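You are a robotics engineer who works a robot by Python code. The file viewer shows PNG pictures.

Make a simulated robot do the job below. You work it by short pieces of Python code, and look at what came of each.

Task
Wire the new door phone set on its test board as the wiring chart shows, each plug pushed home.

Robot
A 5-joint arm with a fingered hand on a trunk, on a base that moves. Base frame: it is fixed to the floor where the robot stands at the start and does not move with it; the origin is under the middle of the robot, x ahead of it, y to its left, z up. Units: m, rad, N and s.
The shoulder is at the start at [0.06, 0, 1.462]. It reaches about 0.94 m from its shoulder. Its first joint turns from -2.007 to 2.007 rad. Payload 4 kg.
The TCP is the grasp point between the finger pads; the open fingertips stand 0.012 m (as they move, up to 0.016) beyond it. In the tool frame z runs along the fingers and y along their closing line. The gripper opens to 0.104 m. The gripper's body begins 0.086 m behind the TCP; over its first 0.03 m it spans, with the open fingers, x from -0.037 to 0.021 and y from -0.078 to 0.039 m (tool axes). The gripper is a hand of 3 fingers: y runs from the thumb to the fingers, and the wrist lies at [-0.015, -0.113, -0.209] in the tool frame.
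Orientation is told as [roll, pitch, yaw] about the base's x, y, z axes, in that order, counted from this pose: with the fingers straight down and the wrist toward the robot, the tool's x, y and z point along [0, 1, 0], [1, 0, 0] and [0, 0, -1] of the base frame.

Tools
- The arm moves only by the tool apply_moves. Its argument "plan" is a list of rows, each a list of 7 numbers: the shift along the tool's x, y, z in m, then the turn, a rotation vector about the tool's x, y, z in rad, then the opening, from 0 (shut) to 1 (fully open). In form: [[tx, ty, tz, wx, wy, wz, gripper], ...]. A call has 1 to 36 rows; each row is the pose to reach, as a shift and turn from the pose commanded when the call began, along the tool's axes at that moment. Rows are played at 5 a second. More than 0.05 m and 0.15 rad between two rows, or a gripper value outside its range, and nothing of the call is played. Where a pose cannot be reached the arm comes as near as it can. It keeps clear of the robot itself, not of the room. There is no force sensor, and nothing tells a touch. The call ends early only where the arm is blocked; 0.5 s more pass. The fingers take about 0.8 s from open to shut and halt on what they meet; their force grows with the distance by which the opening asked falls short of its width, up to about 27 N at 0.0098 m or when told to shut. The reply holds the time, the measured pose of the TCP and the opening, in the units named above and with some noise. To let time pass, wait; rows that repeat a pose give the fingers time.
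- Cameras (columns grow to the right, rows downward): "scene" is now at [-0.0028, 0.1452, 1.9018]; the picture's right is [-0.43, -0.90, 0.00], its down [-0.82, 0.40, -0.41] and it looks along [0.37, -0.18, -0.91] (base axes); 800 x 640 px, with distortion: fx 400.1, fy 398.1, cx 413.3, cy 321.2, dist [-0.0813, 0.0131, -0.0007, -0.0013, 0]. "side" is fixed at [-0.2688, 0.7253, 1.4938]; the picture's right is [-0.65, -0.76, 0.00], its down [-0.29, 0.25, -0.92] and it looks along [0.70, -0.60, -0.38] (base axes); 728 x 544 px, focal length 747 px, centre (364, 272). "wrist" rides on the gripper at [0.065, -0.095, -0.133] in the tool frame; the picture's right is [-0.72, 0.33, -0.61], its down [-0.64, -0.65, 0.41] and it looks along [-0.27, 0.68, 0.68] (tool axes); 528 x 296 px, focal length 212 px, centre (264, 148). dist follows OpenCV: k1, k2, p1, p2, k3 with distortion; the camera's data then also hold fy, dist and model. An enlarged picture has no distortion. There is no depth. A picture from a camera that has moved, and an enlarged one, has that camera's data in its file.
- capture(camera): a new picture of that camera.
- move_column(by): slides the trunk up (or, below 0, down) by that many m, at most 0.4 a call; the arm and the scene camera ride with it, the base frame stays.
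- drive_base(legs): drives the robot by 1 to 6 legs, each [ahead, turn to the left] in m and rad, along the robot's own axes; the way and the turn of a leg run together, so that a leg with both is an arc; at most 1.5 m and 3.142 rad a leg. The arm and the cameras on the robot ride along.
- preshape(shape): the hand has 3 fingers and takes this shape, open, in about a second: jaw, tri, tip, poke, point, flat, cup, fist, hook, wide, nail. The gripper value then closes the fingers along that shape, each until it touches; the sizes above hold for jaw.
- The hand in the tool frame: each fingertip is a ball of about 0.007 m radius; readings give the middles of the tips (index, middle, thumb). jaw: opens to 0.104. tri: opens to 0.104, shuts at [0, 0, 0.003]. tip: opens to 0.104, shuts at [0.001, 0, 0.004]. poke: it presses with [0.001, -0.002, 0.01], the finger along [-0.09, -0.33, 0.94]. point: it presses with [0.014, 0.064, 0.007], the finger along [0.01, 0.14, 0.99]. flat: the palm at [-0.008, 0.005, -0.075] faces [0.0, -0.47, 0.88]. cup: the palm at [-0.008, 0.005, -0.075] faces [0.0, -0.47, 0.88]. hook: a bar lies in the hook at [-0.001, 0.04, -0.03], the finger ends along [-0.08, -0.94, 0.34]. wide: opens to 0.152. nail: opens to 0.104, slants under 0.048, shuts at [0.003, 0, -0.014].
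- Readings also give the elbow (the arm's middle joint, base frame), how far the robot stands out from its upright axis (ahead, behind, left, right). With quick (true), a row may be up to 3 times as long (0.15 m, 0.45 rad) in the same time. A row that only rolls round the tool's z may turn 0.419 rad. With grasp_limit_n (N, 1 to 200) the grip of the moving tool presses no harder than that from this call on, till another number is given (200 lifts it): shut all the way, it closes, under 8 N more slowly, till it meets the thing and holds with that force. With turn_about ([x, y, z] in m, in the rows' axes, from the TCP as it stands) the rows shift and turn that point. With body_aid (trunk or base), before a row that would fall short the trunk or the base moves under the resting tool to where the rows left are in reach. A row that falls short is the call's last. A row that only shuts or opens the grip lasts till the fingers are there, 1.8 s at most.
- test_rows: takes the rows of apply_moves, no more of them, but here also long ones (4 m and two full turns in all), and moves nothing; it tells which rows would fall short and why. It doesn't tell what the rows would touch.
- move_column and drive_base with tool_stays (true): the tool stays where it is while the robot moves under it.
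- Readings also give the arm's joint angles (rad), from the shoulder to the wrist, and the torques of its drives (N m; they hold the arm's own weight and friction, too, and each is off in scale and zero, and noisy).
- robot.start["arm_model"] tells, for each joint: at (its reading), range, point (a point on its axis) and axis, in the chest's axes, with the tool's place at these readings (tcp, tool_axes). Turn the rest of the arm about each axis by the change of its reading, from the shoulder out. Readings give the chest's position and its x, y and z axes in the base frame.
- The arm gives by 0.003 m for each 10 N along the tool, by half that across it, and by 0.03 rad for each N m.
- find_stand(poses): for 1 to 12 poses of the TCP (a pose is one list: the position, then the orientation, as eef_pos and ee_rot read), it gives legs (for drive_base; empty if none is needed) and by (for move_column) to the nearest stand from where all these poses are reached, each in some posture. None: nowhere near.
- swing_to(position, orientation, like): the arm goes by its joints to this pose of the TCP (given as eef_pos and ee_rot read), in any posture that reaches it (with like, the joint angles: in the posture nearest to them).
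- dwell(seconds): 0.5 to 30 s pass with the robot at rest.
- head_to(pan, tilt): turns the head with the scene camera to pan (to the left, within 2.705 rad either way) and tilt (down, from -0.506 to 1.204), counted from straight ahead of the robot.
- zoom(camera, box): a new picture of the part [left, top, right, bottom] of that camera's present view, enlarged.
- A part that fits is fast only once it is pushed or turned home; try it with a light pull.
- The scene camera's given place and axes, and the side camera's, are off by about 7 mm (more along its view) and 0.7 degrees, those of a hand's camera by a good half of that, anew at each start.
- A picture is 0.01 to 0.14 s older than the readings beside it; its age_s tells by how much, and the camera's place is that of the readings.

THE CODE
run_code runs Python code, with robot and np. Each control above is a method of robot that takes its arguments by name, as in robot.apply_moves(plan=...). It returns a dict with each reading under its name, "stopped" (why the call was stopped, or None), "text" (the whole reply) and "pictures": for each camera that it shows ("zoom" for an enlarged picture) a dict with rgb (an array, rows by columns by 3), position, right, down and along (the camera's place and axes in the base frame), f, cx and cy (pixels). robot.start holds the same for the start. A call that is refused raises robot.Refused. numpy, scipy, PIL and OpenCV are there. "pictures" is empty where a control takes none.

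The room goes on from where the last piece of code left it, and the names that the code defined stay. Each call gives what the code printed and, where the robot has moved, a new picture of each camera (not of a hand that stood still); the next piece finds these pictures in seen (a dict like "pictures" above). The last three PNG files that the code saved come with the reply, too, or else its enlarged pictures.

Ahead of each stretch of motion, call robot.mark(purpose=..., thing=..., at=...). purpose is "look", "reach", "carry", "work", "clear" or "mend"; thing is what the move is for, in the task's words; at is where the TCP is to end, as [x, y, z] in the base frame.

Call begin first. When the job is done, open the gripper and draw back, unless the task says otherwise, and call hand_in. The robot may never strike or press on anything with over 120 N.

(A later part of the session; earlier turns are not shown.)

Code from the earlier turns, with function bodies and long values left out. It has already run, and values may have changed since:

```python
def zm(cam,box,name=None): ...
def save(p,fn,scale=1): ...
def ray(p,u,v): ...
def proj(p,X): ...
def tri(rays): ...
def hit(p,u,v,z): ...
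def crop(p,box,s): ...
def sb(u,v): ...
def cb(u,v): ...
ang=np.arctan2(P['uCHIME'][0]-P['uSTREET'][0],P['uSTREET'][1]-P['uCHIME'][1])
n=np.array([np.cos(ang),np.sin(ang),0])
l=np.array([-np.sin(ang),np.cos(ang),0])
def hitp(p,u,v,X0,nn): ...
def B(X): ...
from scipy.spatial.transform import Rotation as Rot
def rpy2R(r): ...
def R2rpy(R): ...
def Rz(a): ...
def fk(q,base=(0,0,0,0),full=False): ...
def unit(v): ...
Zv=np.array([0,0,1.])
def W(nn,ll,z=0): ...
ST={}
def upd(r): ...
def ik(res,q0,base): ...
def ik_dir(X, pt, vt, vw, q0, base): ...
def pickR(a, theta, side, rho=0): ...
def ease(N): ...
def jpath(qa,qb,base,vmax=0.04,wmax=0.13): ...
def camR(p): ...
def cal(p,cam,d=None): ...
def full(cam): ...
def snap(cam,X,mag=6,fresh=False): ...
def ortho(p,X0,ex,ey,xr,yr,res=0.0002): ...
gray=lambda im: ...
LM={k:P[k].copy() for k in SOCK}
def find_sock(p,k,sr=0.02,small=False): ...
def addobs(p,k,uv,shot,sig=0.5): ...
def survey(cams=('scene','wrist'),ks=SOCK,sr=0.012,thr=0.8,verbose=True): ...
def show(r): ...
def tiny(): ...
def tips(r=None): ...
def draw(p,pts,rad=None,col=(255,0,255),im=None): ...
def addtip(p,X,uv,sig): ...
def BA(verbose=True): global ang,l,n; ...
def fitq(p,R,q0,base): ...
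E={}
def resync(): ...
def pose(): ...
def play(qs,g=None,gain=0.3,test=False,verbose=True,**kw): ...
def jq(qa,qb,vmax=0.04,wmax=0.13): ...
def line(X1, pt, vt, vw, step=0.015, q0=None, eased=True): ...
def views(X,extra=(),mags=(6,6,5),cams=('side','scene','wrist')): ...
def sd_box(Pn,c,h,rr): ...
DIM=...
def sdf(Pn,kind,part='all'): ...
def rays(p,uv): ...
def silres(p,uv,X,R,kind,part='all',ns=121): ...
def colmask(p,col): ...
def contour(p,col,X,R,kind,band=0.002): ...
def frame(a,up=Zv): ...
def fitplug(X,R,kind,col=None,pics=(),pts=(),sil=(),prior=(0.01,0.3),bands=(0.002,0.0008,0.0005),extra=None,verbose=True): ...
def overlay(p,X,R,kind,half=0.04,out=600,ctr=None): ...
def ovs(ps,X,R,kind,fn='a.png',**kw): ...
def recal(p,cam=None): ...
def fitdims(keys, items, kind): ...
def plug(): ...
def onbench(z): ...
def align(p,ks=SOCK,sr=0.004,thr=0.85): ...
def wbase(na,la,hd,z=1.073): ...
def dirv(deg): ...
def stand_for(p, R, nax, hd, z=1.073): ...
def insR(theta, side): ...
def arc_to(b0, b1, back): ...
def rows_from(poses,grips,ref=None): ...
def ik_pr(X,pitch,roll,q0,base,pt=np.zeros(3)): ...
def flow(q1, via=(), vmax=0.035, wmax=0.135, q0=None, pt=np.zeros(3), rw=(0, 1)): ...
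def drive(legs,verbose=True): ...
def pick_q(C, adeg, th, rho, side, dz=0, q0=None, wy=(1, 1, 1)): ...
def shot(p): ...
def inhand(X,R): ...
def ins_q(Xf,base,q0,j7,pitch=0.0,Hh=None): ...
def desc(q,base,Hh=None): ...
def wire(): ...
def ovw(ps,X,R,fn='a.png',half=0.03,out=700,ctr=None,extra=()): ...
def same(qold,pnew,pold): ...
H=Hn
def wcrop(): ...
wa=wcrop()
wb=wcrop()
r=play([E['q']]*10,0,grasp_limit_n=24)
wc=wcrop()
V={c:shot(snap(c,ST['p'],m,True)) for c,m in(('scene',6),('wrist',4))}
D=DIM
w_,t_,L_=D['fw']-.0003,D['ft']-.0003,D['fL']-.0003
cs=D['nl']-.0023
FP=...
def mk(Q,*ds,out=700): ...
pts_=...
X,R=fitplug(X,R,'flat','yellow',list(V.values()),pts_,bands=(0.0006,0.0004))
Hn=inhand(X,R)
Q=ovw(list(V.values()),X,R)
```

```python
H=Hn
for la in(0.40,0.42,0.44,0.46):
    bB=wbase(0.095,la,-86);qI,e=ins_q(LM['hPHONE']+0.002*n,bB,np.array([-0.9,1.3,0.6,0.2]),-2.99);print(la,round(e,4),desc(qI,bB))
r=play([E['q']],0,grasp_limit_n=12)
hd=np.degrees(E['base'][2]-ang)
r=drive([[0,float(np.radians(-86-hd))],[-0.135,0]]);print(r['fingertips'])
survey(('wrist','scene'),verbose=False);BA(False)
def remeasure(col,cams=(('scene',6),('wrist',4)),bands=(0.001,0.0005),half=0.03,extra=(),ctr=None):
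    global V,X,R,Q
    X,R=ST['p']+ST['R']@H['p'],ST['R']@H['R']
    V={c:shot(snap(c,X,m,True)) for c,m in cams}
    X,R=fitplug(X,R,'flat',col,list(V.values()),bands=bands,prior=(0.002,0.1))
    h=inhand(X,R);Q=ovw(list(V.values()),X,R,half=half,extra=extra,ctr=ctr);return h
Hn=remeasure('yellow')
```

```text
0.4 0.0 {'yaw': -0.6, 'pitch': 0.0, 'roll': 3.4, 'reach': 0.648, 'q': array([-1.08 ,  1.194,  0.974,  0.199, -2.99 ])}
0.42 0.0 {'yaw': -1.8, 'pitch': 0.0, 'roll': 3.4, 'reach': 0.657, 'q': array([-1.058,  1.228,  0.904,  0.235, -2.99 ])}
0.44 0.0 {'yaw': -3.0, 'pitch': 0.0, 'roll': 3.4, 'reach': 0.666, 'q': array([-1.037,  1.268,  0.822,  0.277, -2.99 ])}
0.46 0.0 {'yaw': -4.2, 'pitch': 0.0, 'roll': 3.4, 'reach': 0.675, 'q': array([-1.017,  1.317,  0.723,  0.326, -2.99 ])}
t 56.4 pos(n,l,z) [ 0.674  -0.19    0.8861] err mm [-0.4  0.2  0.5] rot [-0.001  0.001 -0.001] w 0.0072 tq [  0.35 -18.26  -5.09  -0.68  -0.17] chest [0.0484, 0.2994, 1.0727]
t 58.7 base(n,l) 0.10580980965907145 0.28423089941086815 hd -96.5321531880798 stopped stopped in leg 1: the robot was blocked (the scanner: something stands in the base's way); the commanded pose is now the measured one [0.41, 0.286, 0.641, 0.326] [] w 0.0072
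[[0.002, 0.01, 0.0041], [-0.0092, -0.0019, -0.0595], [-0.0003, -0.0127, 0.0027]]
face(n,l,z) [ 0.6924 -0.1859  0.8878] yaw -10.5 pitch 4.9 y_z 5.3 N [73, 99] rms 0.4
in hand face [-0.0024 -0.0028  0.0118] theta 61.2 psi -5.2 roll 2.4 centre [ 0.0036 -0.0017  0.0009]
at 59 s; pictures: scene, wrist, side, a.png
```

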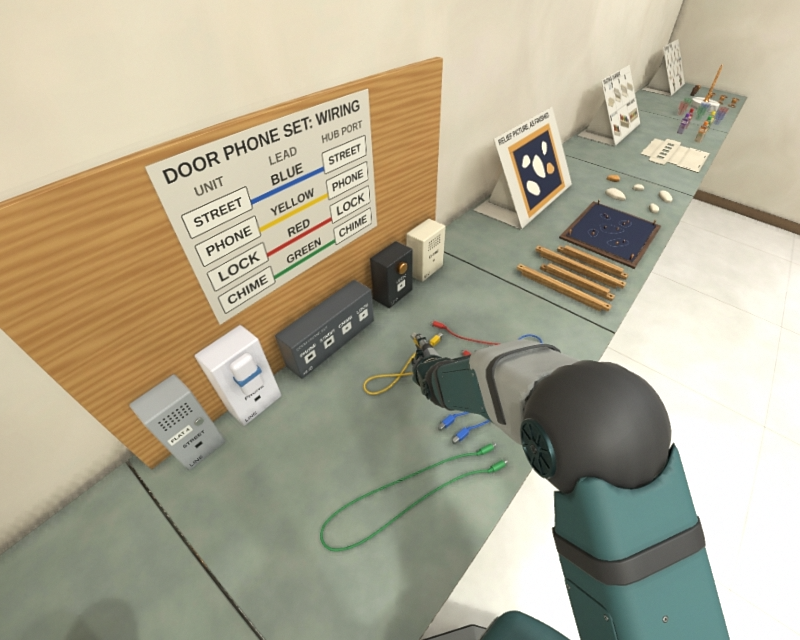

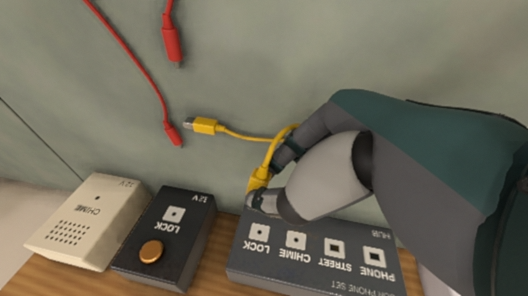

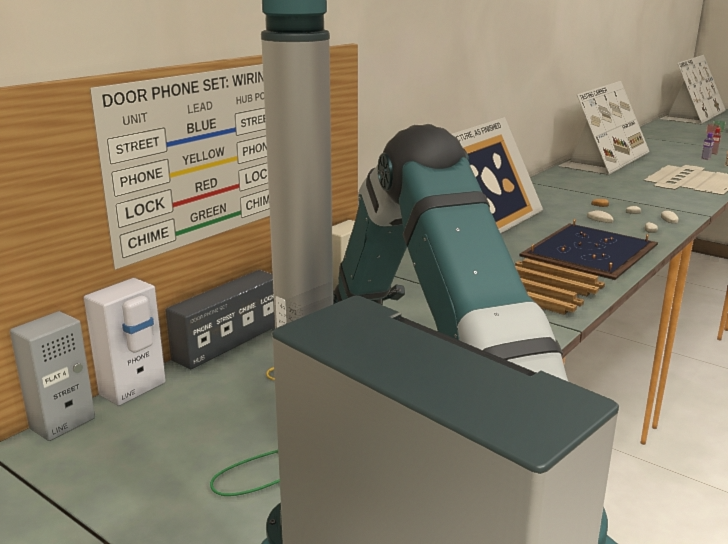

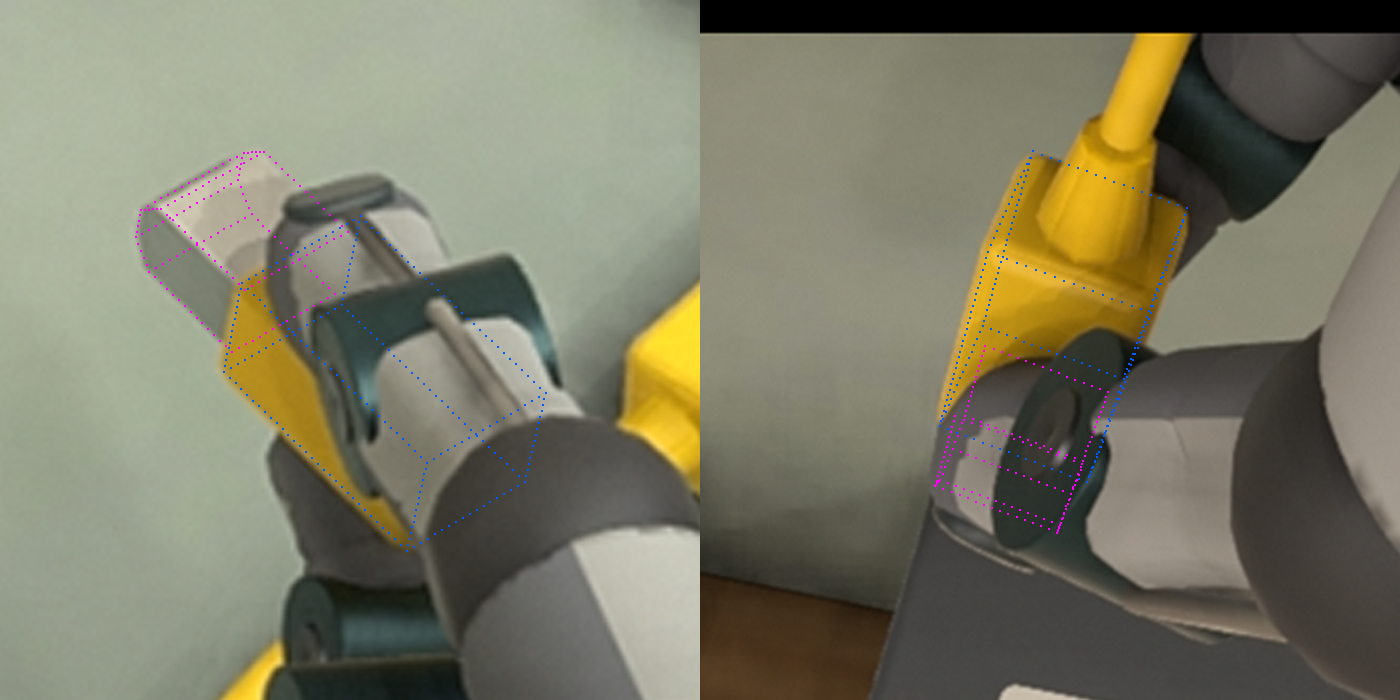

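```python
H=Hn
NL=DIM['nl']
def tipH(): return dict(p=H['p']+NL*H['R'][:,0],R=H['R'])
qh,e=ins_q(LM['hPHONE']+0.002*n,E['base'],E['q'],-2.995,1.0);print(e,desc(qh,E['base']))
qI,e=ins_q(LM['hPHONE']-0.008*n,E['base'],E['q'],-2.995,1.0,tipH());print(e,desc(qI,E['base']))
pI=fk(qI,E['base'])[0]
qs=flow(qI,[pI-0.07*n+[0,0,0.015]],vmax=0.025)
t=play(qs,0,test=True);print(len(qs),t)
def sockpts(k):
    if k[1:] in('PHONE','STREET'):
        c=[(-1,-1),(1,-1),(1,1),(-1,1),(-1,-1)];c=np.array([LM[k]+a_*0.0066*l+b_*0.0045*Zv for a_,b_ in c])
        return np.vstack([np.linspace(c[i],c[i+1],10) for i in range(4)])
    return np.array([LM[k]+0.00325*(np.cos(t_)*l+np.sin(t_)*Zv) for t_ in np.linspace(0,6.28,20)])
if t.startswith('every'):
    r=play(qs+[qs[-1]]*2,0,grasp_limit_n=24);print(r['fingertips'])
    survey(('wrist','scene'),sr=0.006);BA(False)
    Hn=remeasure('yellow',extra=sockpts('hPHONE'),half=0.035,ctr=LM['hPHONE']-0.02*n)
```

```text
4.801704022520472e-08 {'yaw': 6.3, 'pitch': 1.0, 'roll': 6.7, 'reach': 0.603, 'q': array([-1.396,  1.057,  1.268,  0.026, -2.995])}
7.186437048978249e-09 {'yaw': 5.7, 'pitch': 1.0, 'roll': 6.7, 'reach': 0.582, 'q': array([-1.386,  1.002,  1.385, -0.036, -2.995])}
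12 every row is in reach
fingertips at the last pose, as now bent (base frame): [[0.815, 0.14, 0.838], [0.758, 0.161, 0.86], [0.817, 0.139, 0.861]]
t 61.6 pos(n,l,z) [ 0.8235 -0.0219  0.8489] err mm [-1.9 -1.5  0.2] rot [0.    0.004 0.001] w 0.0059 tq [  0.01 -20.85  -5.37  -0.75  -0.13] chest [0.0484, 0.2995, 1.0727]
[[0.0011, 0.0089, 0.0038], [-0.0092, -0.0019, -0.0595], [-0.0012, -0.0127, 0.0036]]
wrist uSTREET:0.25(-8.0,-8.0) uPHONE:0.94(-1.7,1.4) hPHONE:0.74(-1.0,1.5) hSTREET:0.96(-0.7,1.6) hCHIME:0.97(-0.5,1.7) hLOCK:0.97(-0.2,1.7)
scene uSTREET:0.98(0.0,-0.2) uPHONE:0.88(0.0,-0.1) hPHONE:0.96(-0.0,-0.1) hSTREET:0.98(-0.1,-0.1) hCHIME:0.98(-0.1,-0.1) hLOCK:0.98(0.1,-0.1) uLOCK:0.98(-0.1,-0.1) uCHIME:0.97(-0.0,-0.1)
face(n,l,z) [ 0.8363 -0.0247  0.8496] yaw 3.2 pitch 0.3 y_z 8.3 N [20, 21] rms 0.66
in hand face [-0.0022 -0.0023  0.0128] theta 63.8 psi -5.1 roll 0.6 centre [ 0.0033 -0.0012  0.0016]
at 62 s; pictures: scene, wrist, side, a.png
```

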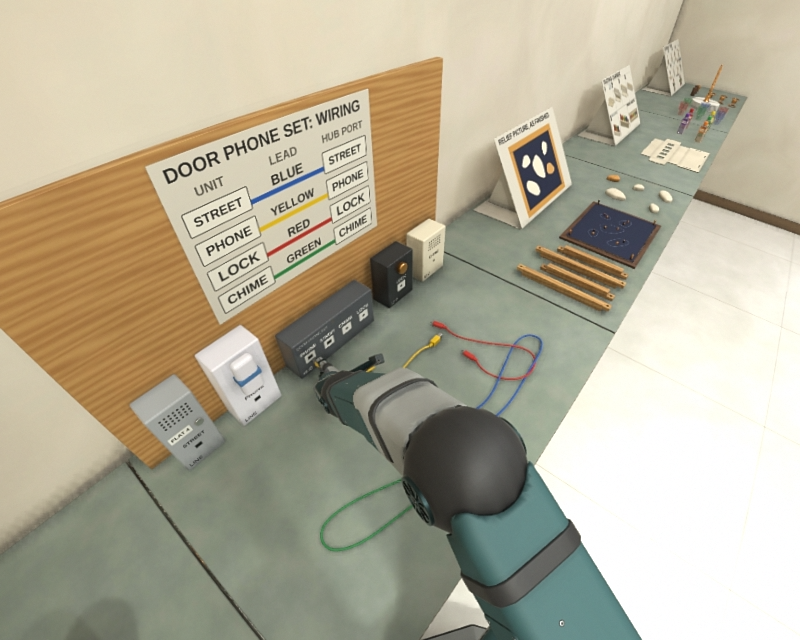

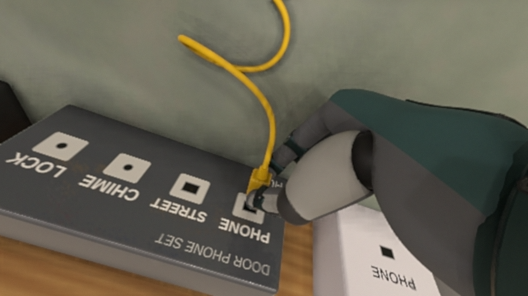

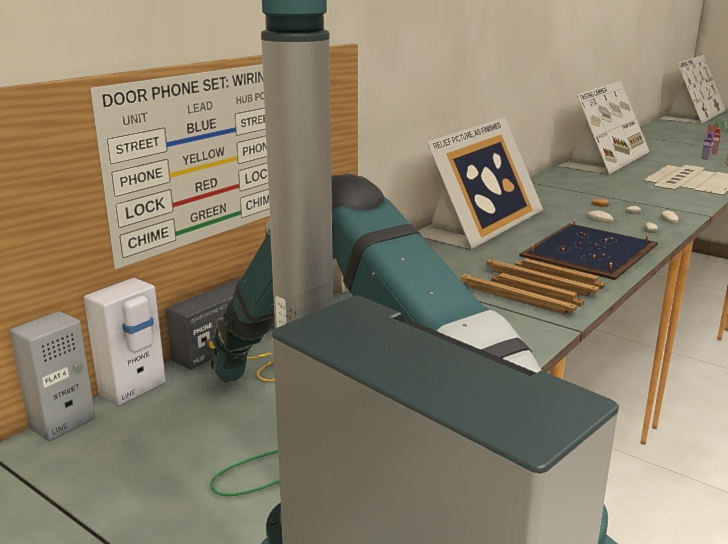

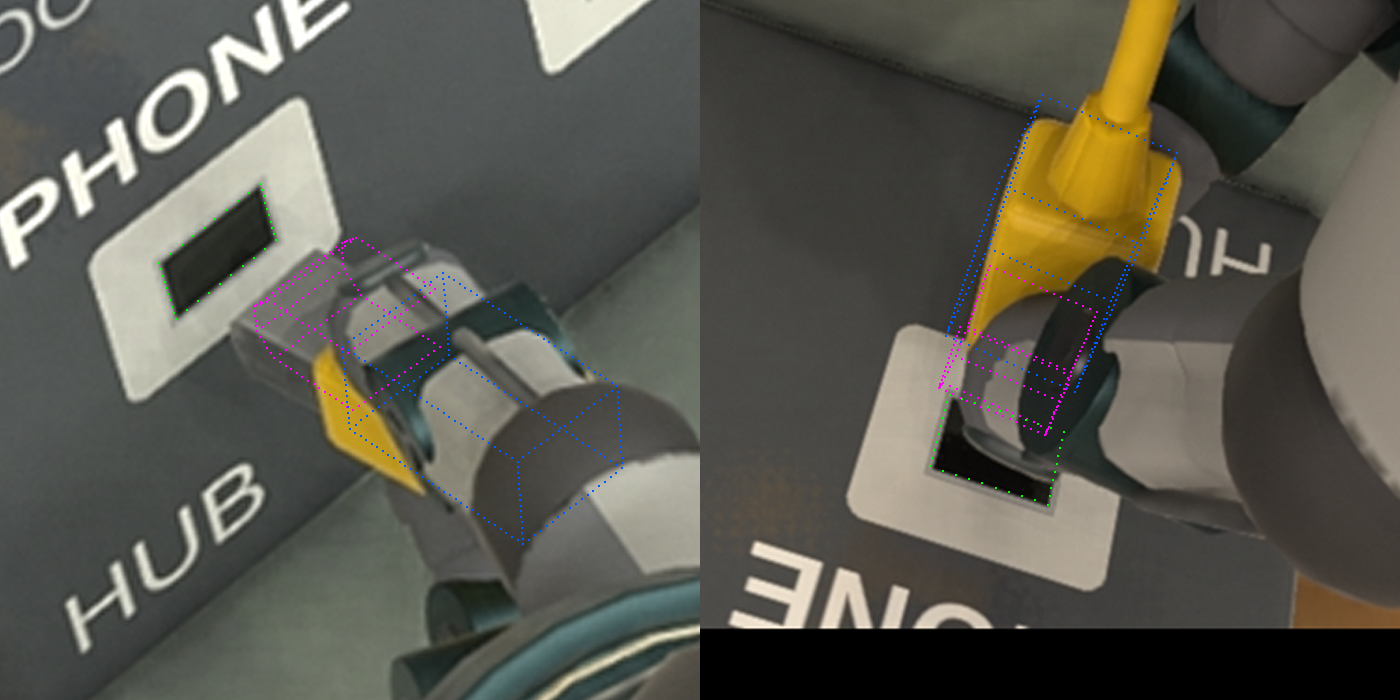

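```python
def allcontour(p,col,X,R,kind):
    uv=contour(p,col,X,R,kind,0.004)
    if len(uv)==0: return uv
    # drop the lead's own outline
    Lb=(DIM['L']+DIM['rl']) if kind=='round' else (DIM['fL']+DIM['frl'])
    e0,e1=proj(p,X-(Lb-0.003)*R[:,0]),proj(p,X-Lb*R[:,0]);d=unit(e1-e0)
    rad=0.008*p['f']/((X-p['position'])@p['along'])
    return uv[~(((uv-e0)@d>0)&(np.linalg.norm(uv-e1,axis=1)<2.5*rad))]
def fit2(X,R,kind,col,pics,pts=(),sil=(),sigs=(0.002,0.001,0.0005,0.0003),prior=(0.003,0.15),extra=None,shift=0.0003,wp=0.0002):
    X0,Rp=X.copy(),R.copy();C=[(p,allcontour(p,col,X,R,kind)) for p in pics];C=[(p,uv) for p,uv in C if len(uv)]
    for sg in sigs:
        Wt=[]
        for p,uv in C:
            r0=silres(p,uv,X,R,kind,'col',41);Wt.append(np.where(r0>0,1/np.sqrt(1+(r0/(3*sg))**2),np.exp(-0.5*(r0/sg)**2)))
        for it in range(2):
            def f(x):
                Xn=X+x[:3];Rn=R@Rot.from_rotvec(x[3:]).as_matrix();o=[]
                for (p,uv),wt in zip(C,Wt): o.append(wt*silres(p,uv,Xn,Rn,kind,'col',41)/0.0005)
                for p,uv in sil: o.append(silres(p,uv,Xn,Rn,kind,'all',61)/0.00015)
                for p,uv,loc in pts:
                    Y=Xn+Rn@np.array(loc);o.append((proj(p,Y)-uv)/p['f']*((Y-p['position'])@p['along'])/wp)
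                o.append((Xn-X0)/prior[0]);o.append(Rot.from_matrix(Rp.T@Rn).as_rotvec()/prior[1])
                if extra: o.append(np.atleast_1d(extra(Xn,Rn)))
                return np.concatenate(o)
            h=np.r_[[5e-5]*3,[3e-3]*3];f0=f(np.zeros(6));J=np.array([(f(np.eye(6)[i]*h[i])-f(-np.eye(6)[i]*h[i]))/(2*h[i]) for i in range(6)]).T
            dx=-np.linalg.lstsq(J,f0,rcond=None)[0];X=X+dx[:3];R=R@Rot.from_rotvec(dx[3:]).as_matrix()
            Wt=[]
            for p,uv in C:
                r0=silres(p,uv,X,R,kind,'col',41);Wt.append(np.where(r0>0,1/np.sqrt(1+(r0/(3*sg))**2),np.exp(-0.5*(r0/sg)**2)))
    sd=np.sqrt(np.diag(np.linalg.inv(J.T@J)));aa=R[:,0]
    print('face(n,l,z)',np.array([X@n,X@l,X[2]]),'yaw',round(np.degrees(np.arctan2(aa@l,aa@n)),1),'pitch',round(np.degrees(np.arcsin(aa[2])),1),'roll',round(np.degrees(np.arcsin(R[2,1])),1),'N',[int(w.sum()) for w in Wt],'sd',(sd[:3]*1e3).round(2),np.degrees(sd[3:]).round(1),'rms',np.sqrt(np.mean(f0**2)).round(2))
    return X,R
def rel(k,X,R,kind='flat'):
    T=X+(DIM['nl'] if kind=='flat' else DIM['pin'])*R[:,0]-LM[k];v=np.array([T@n,T@l,T[2]])*1e3;print('tip - socket (n,l,z) mm',v.round(2));return v
V['side']=shot(snap('side',X,6,True))
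Xs,Rs_=ST['p']+ST['R']@H['p'],ST['R']@H['R']
X,R=fit2(Xs,Rs_,'flat','yellow',list(V.values()));rel('hPHONE',X,R);inhand(X,R)
Q=ovw([V['scene'],V['wrist'],V['side']],X,R,half=0.028,out=600,extra=sockpts('hPHONE'),ctr=LM['hPHONE']-0.022*n)
```

```text
face(n,l,z) [ 0.838  -0.0227  0.8491] yaw 5.6 pitch -2.1 roll 3.1 N [82, 81, 128] sd [0.15 0.09 0.15] [0.7 0.7 0.4] rms 0.22
tip - socket (n,l,z) mm [-7.72  0.2  -1.76]
in hand face [-0.0047 -0.0017  0.0136] theta 61.7 psi -2.3 roll 6.0 centre [ 0.0013 -0.0011  0.0026]
at 62 s; pictures: a.png
```

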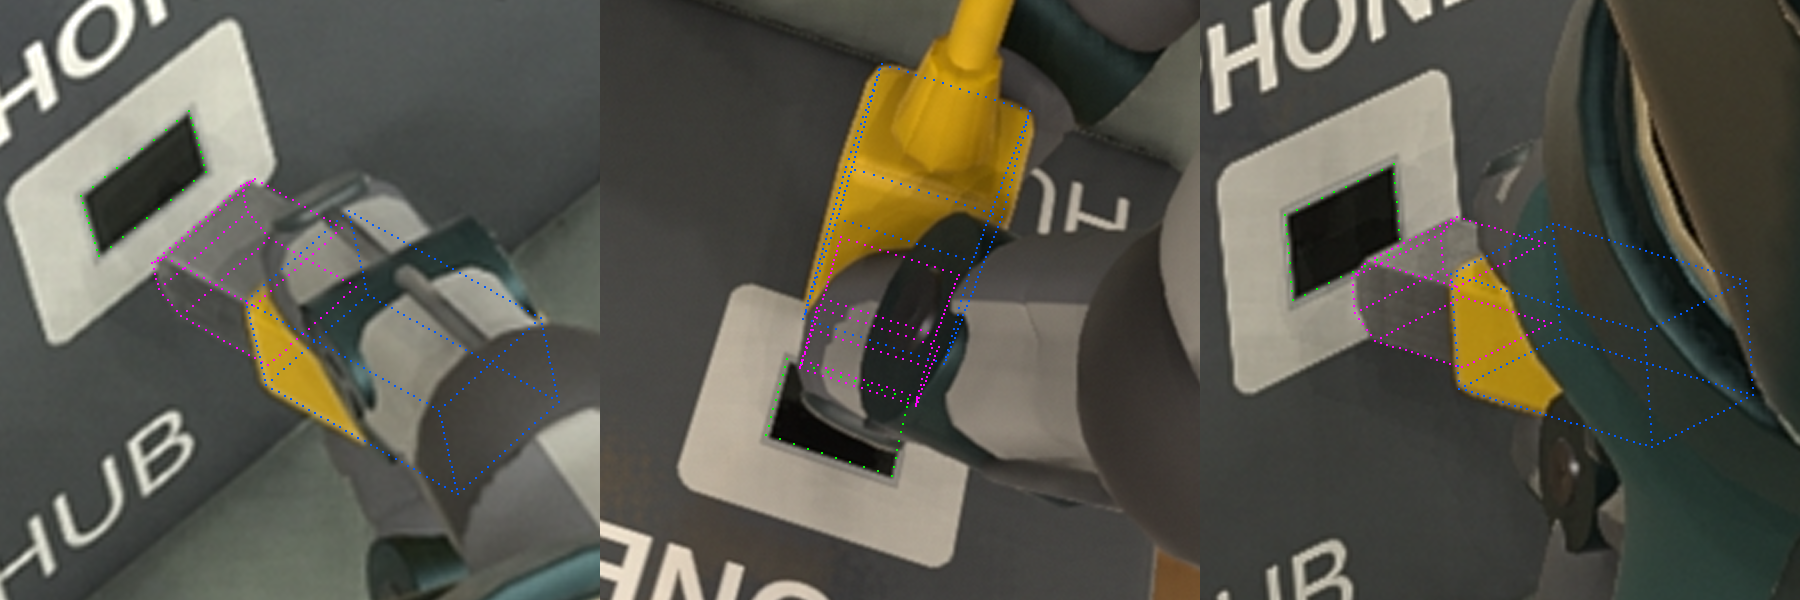

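```python
def setH(X,R):
    global H
    p_,R_=pose();H=dict(p=R_.T@(X-p_),R=R_.T@R)
def tipto(k,offs,pitch=0.0,j7=None):
    out=[];q=E['q']
    for o in offs:
        q,e=ins_q(LM[k]+W(*np.array(o)*1e-3),E['base'],q,E['q'][4] if j7 is None else j7,pitch,tipH());assert e<2e-4,e;out.append(q)
    return out
def look(k,col,kind='flat',cams=(('scene',6),('wrist',4),('side',6)),half=0.028,back=0.018,**kw):
    global V,X,R,Q
    survey(('wrist','scene'),sr=0.005,verbose=False);BA(False)
    X,R=plug();V={c:snap(c,X,m,True) for c,m in cams};V={c:shot(p) for c,p in V.items() if p is not None}
    X,R=fit2(X,R,kind,col,list(V.values()),**kw);v=rel(k,X,R,kind);inhand(X,R)
    if kind=='flat': Q=ovw(list(V.values()),X,R,half=half,out=600,extra=sockpts(k),ctr=LM[k]-back*n)
    else: Q=ovs(list(V.values()),X,R,kind,half=half,out=600,ctr=LM[k]-back*n)
    return v
setH(X,R)
robot.mark(purpose='work',thing='yellow plug into hub PHONE port',at=[float(v) for v in LM['hPHONE']-0.014*n])
qs=tipto('hPHONE',[(-5,0.1,-0.5),(-2.5,0,0),(-1.2,0,0)],0.0,-3.0);print(desc(qs[-1],E['base']))
r=play(qs,0)
look('hPHONE','yellow')
```

```text
{'yaw': 5.9, 'pitch': 0.0, 'roll': 2.0, 'reach': 0.583, 'q': array([-1.387,  1.017,  1.378, -0.085, -3.   ])}
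t 62.5 pos(n,l,z) [ 0.8319 -0.0204  0.8485] err mm [ 0.5  0.4 -1. ] rot [ 0.003  0.    -0.003] w 0.0059 tq [  0.55 -20.12  -5.49  -0.71  -0.18] chest [0.0485, 0.2994, 1.0727]
face(n,l,z) [ 0.8442 -0.0233  0.8501] yaw 5.9 pitch 0.5 roll 2.2 N [83, 81, 129] sd [0.15 0.1  0.16] [0.7 0.8 0.4] rms 0.22
tip - socket (n,l,z) mm [-1.35 -0.3  -0.07]
in hand face [-0.0024 -0.0026  0.0122] theta 61.4 psi -2.6 roll 5.9 centre [ 0.0036 -0.002   0.0012]
at 63 s; pictures: scene, wrist, side, a.png
```

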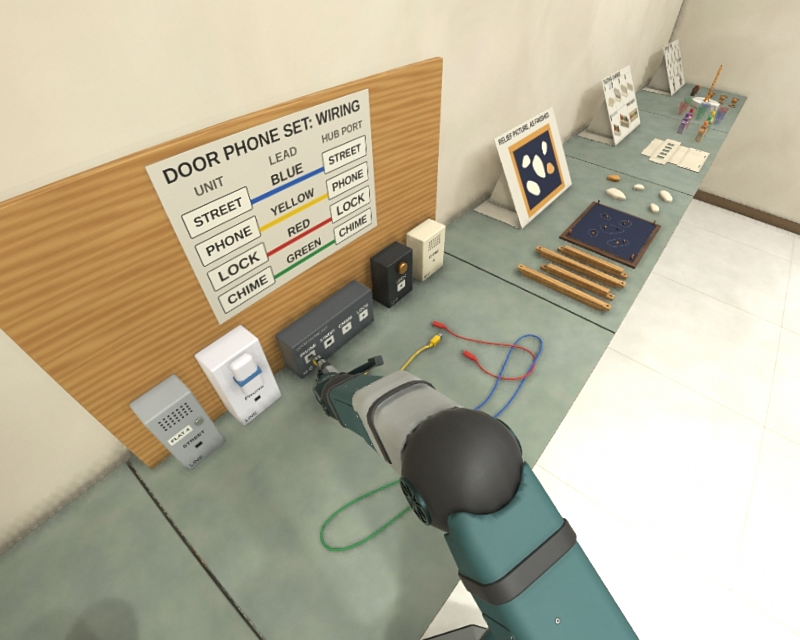

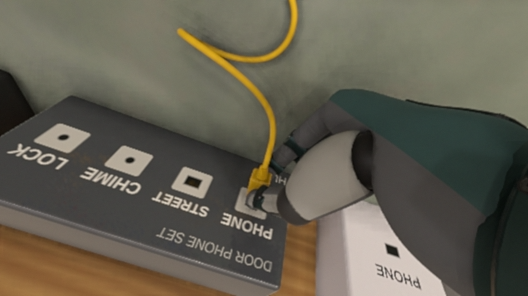

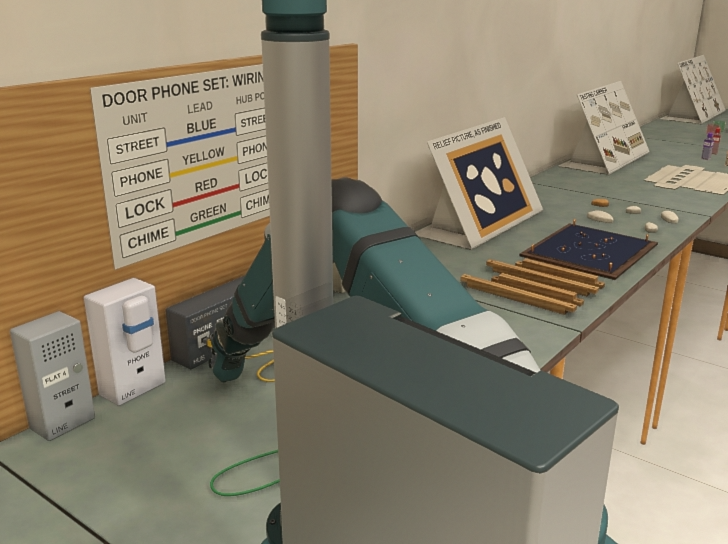

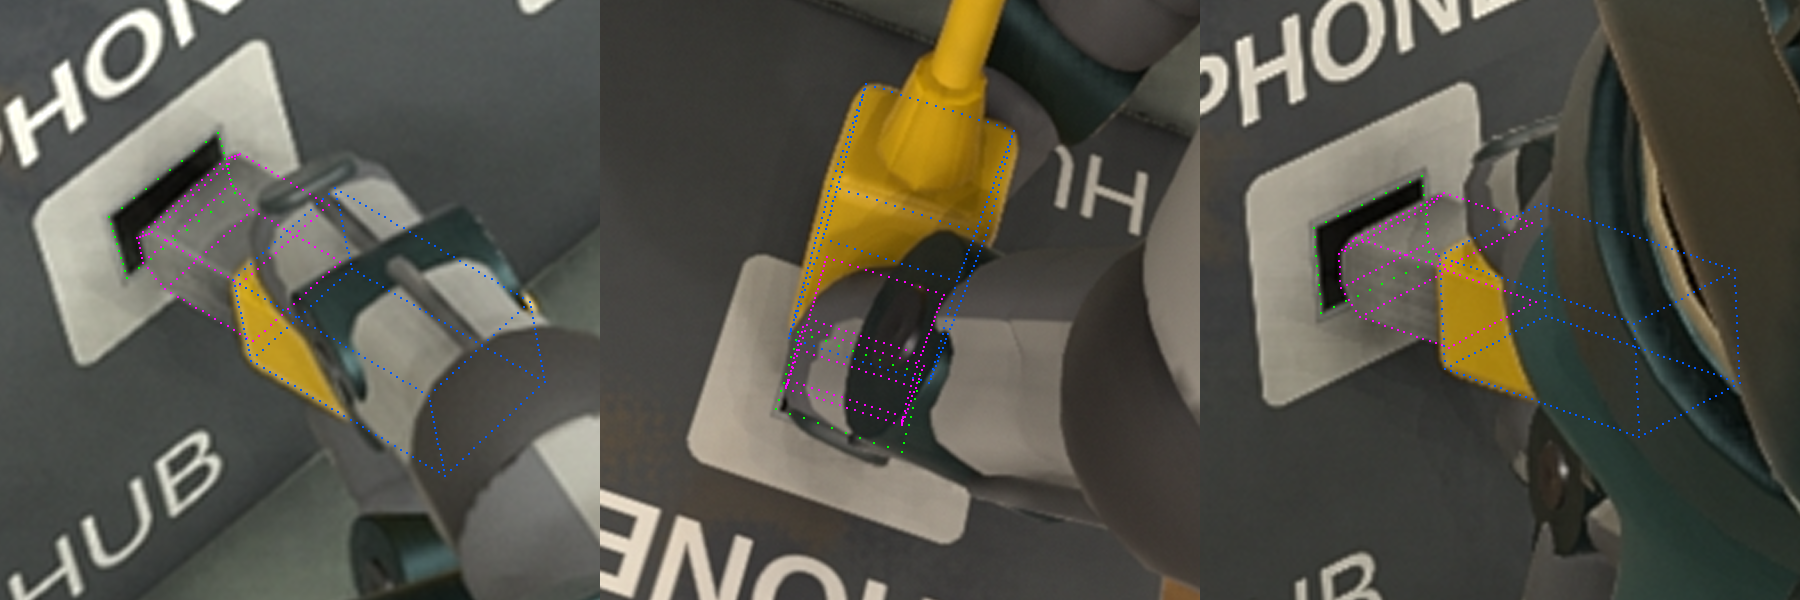

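```python
setH(X,R)
qs=tipto('hPHONE',[(-0.3,0.05,0),(1.5,0.1,0),(3.5,0.2,0),(5.5,0.4,0)],0.3,-3.0)
r=play(qs,0,gain=0)
look('hPHONE','yellow')
```

```text
t 63.8 pos(n,l,z) [ 0.8367 -0.02    0.8499] err mm [-1.7  0.3  0.6] rot [ 0.001 -0.003 -0.001] w 0.0059 tq [ -0.19 -20.77  -6.79  -1.01  -0.24] chest [0.048, 0.2994, 1.0727]
face(n,l,z) [ 0.8488 -0.0224  0.85  ] yaw 4.9 pitch 0.1 roll 3.2 N [81, 57, 128] sd [0.15 0.1  0.18] [0.8 1.2 0.4] rms 0.2
tip - socket (n,l,z) mm [ 3.08  0.25 -0.21]
in hand face [-0.0022 -0.0011  0.0121] theta 62.8 psi -2.4 roll 4.9 centre [ 0.0035 -0.0006  0.001 ]
at 64 s; pictures: scene, wrist, side, a.png
```

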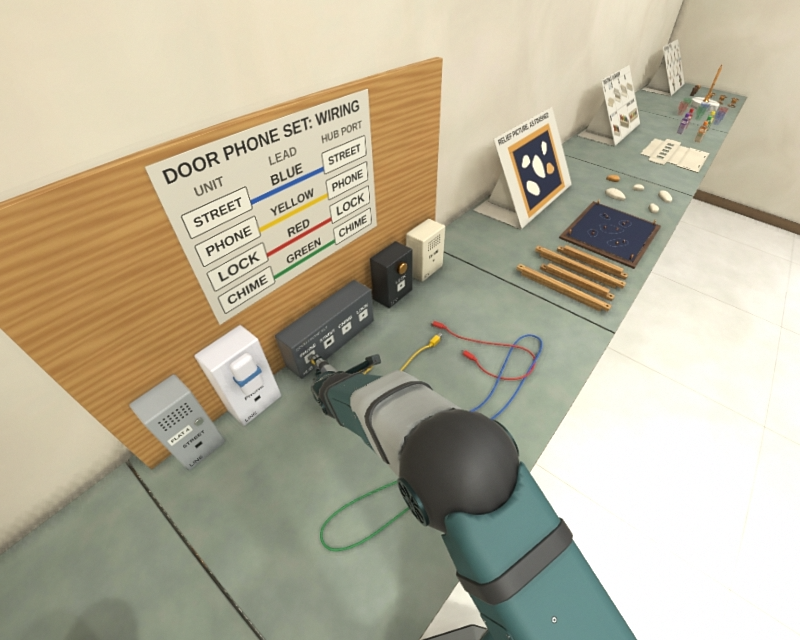

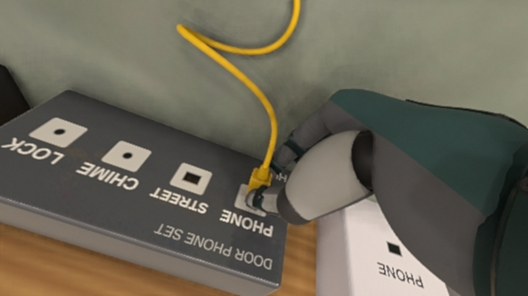

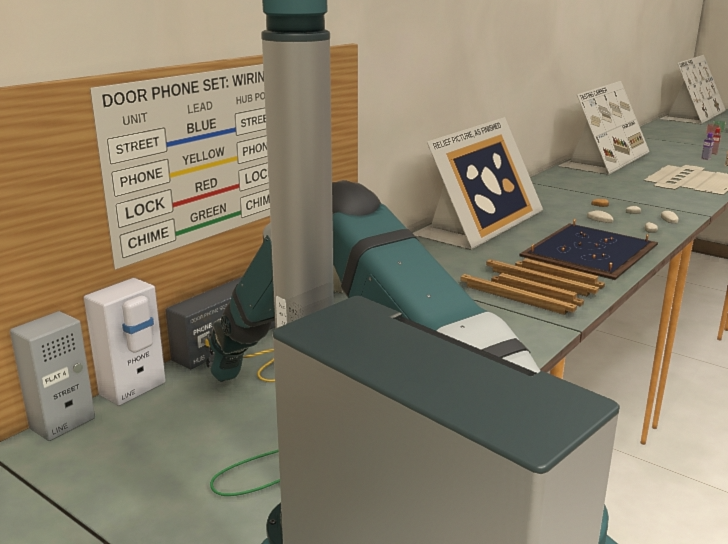

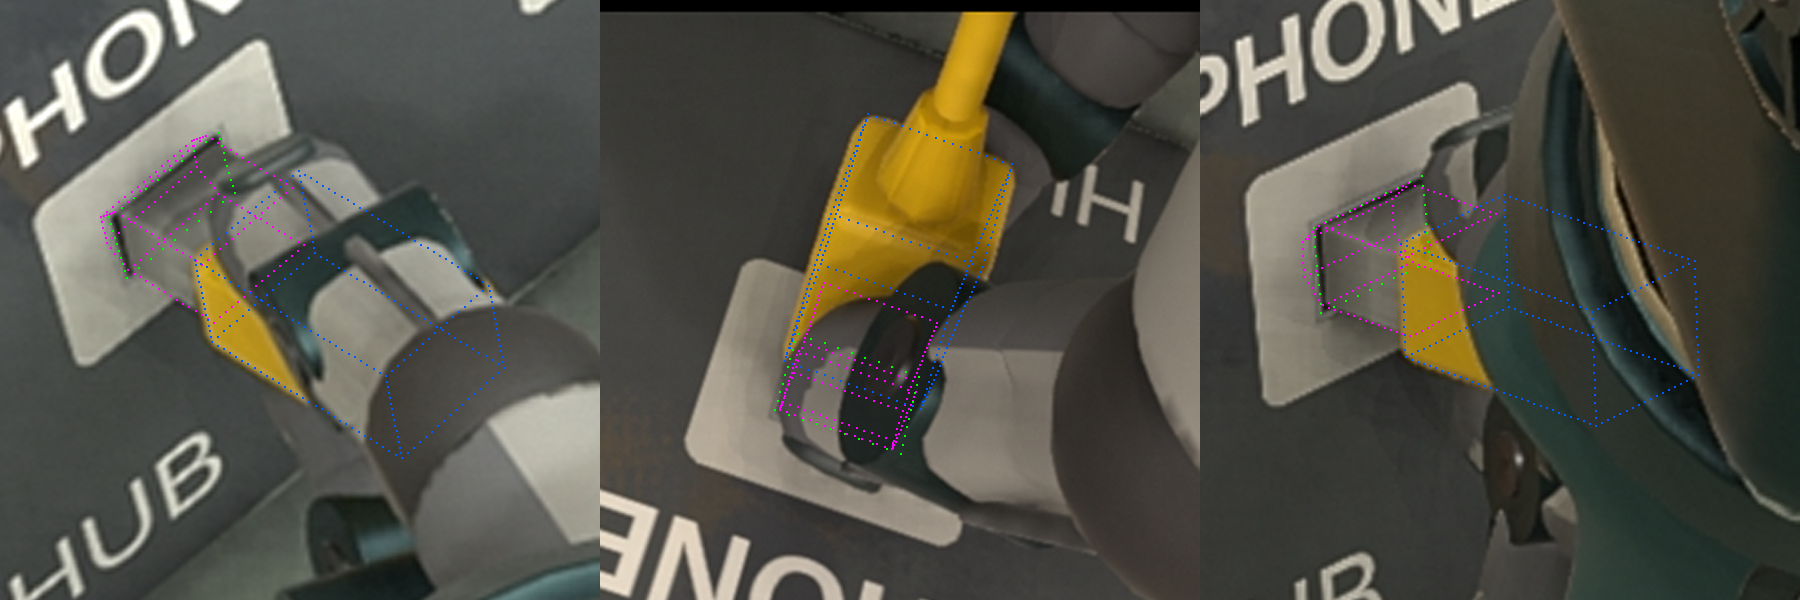

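```python
qs=tipto('hPHONE',[(7.5,0.7,0),(9.5,1.0,0),(11.5,1.3,0),(13.0,1.5,0)],0.3,-3.0)
r=play(qs,0,gain=0)
H0=H;Xp,Rp=plug();H=dict(p=H0['p']-0.003*H0['R'][:,0],R=H0['R'])
look('hPHONE','yellow');H=H0
```

```text
t 64.7 pos(n,l,z) [ 0.8417 -0.0185  0.8494] err mm [-4.4  0.7  0.1] rot [ 0.003  0.    -0.006] w 0.0059 tq [ -1.14 -22.18  -9.28  -1.87  -0.45] chest [0.0476, 0.2992, 1.0732]
face(n,l,z) [ 0.8531 -0.0221  0.8504] yaw 3.2 pitch 2.6 roll 0.1 N [80, 58, 120] sd [0.12 0.08 0.19] [0.8 1.3 0.4] rms 0.17
tip - socket (n,l,z) mm [7.34 0.13 0.71]
in hand face [-0.0011 -0.0021  0.0118] theta 64.2 psi -5.2 roll 8.0 centre [ 0.0043 -0.0009  0.0006]
at 65 s; pictures: scene, wrist, side, a.png
```

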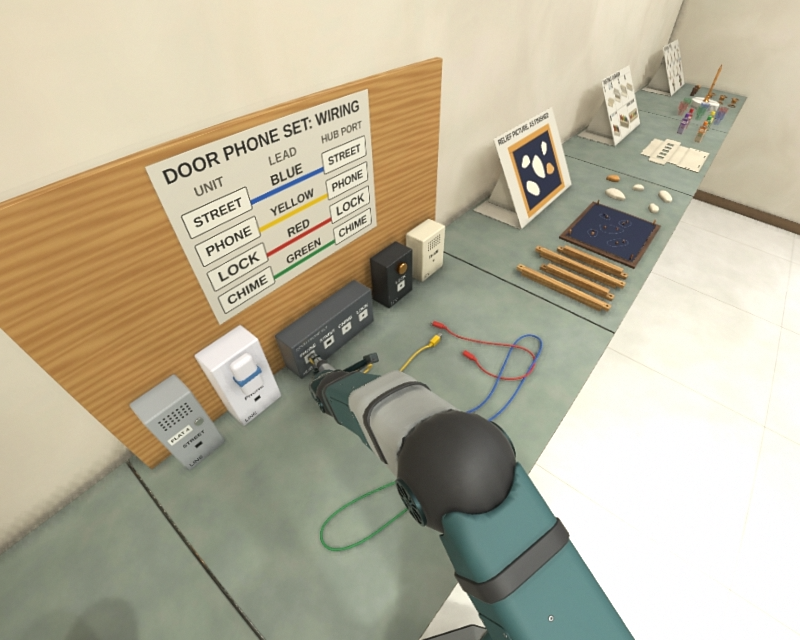

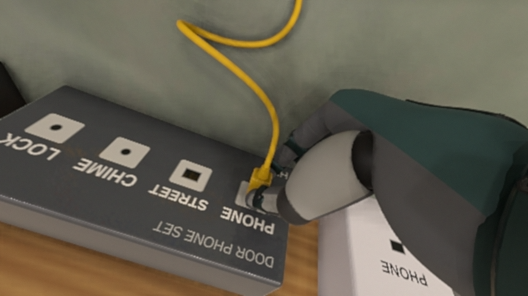

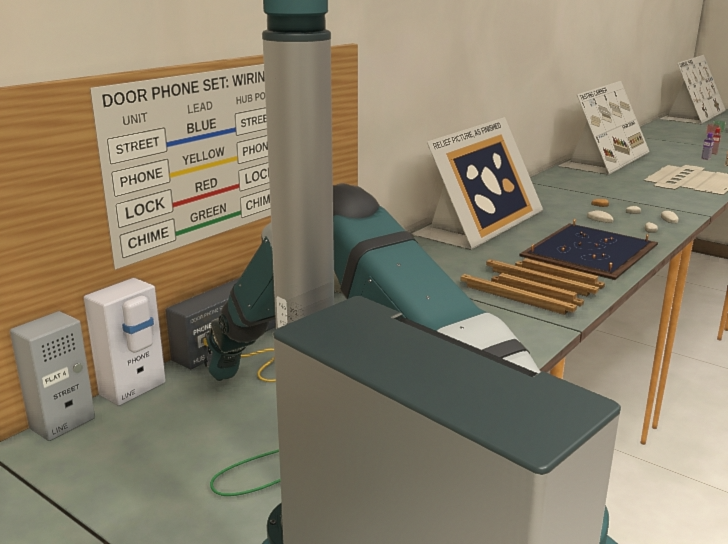

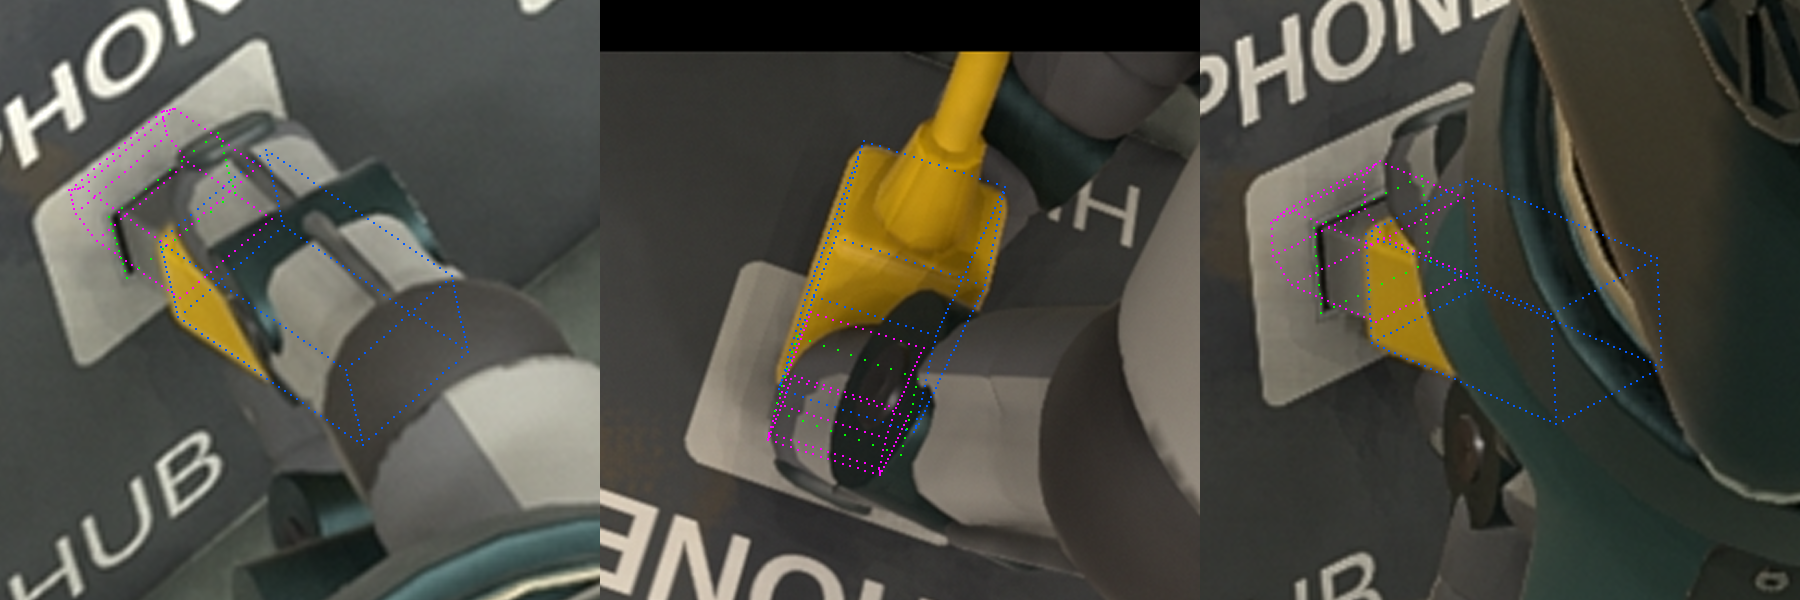

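```python
qs=tipto('hPHONE',[(15.5,1.8,0.3),(18,2.1,0.6),(20,2.3,0.7)],0.3,-3.0)
r=play(qs,0,gain=0);print(r['fingertips'])
H=dict(p=H0['p']-0.008*H0['R'][:,0],R=H0['R'])
look('hPHONE','yellow',back=0.012);H=H0
```

```text
t 65.6 pos(n,l,z) [ 0.8473 -0.0179  0.8488] err mm [-5.8  0.5 -1.2] rot [ 0.     0.003 -0.003] w 0.0061 tq [ -2.85 -23.76 -10.51  -2.52  -0.42] chest [0.0473, 0.2991, 1.0732]
[[0.0011, 0.0089, 0.0038], [-0.0092, -0.0019, -0.0595], [0.0001, -0.0124, 0.0033]]
face(n,l,z) [ 0.8587 -0.0215  0.8507] yaw 2.1 pitch 1.1 roll -0.6 N [67, 72, 111] sd [0.14 0.08 0.17] [0.8 0.8 0.4] rms 0.23
tip - socket (n,l,z) mm [12.85  0.35  0.69]
in hand face [-0.001  -0.0031  0.0117] theta 65.8 psi -4.2 roll 8.5 centre [ 0.0041 -0.0022  0.0004]
at 66 s; pictures: scene, wrist, side, a.png
```

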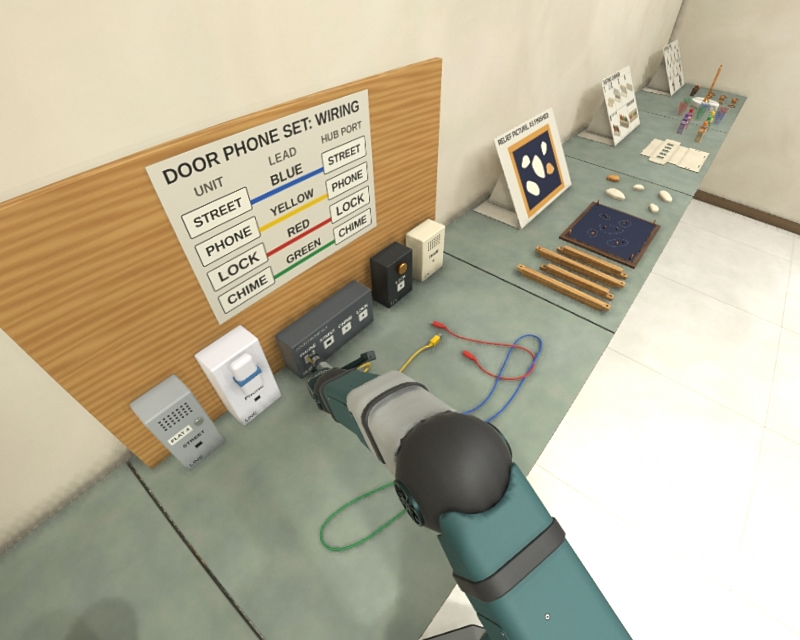

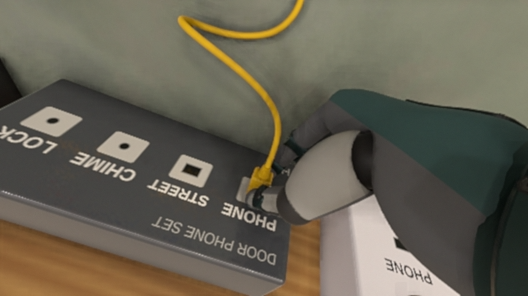

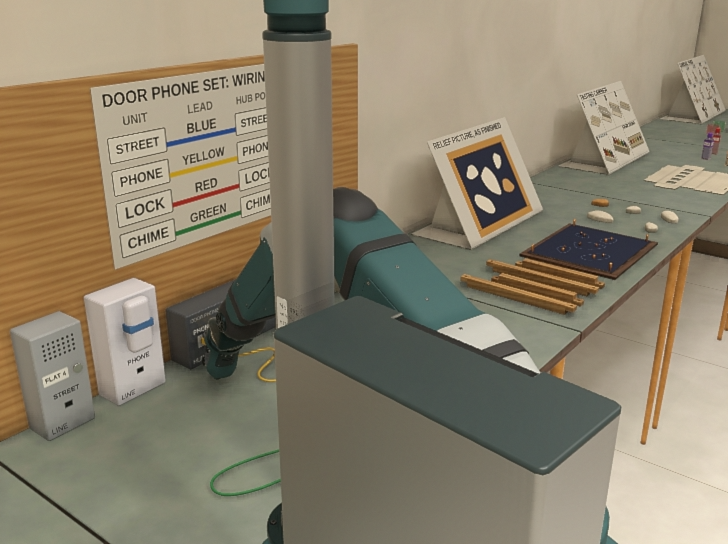

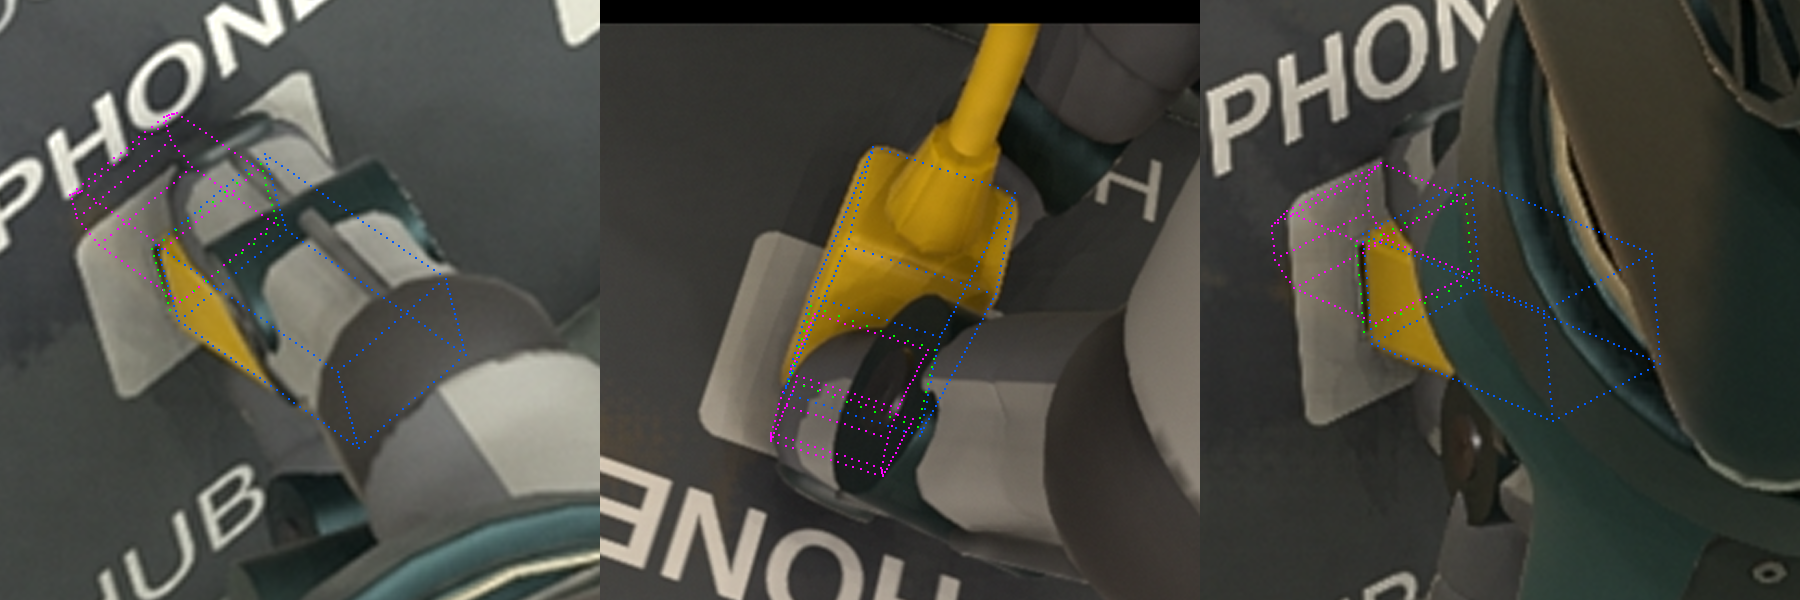

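```python
qs=tipto('hPHONE',[(22,2.4,0.6),(23.5,2.5,0.5)],0.3,-3.0)
r=play(qs,0,gain=0);print(r['fingertips'])
H=dict(p=H0['p']-0.0105*H0['R'][:,0],R=H0['R'])
look('hPHONE','yellow',back=0.012);H=H0
```

```text
t 66.3 pos(n,l,z) [ 0.8477 -0.0175  0.8489] err mm [-9.1  0.8 -0.9] rot [ 0.001  0.003 -0.006] w 0.0065 tq [ -3.99 -24.33 -12.26  -2.98  -0.53] chest [0.0474, 0.3, 1.0728]
[[0.0011, 0.0089, 0.0038], [-0.0092, -0.0019, -0.0595], [0.0001, -0.0124, 0.0033]]
face(n,l,z) [ 0.8587 -0.0213  0.8507] yaw 0.9 pitch 0.4 roll 0.6 N [77, 70, 116] sd [0.13 0.08 0.17] [0.8 0.9 0.4] rms 0.19
tip - socket (n,l,z) mm [12.66  0.22  0.49]
in hand face [-0.0007 -0.0029  0.0114] theta 66.9 psi -3.6 roll 7.3 centre [ 0.0042 -0.0022 -0.    ]
at 66 s; pictures: scene, wrist, side, a.png
```

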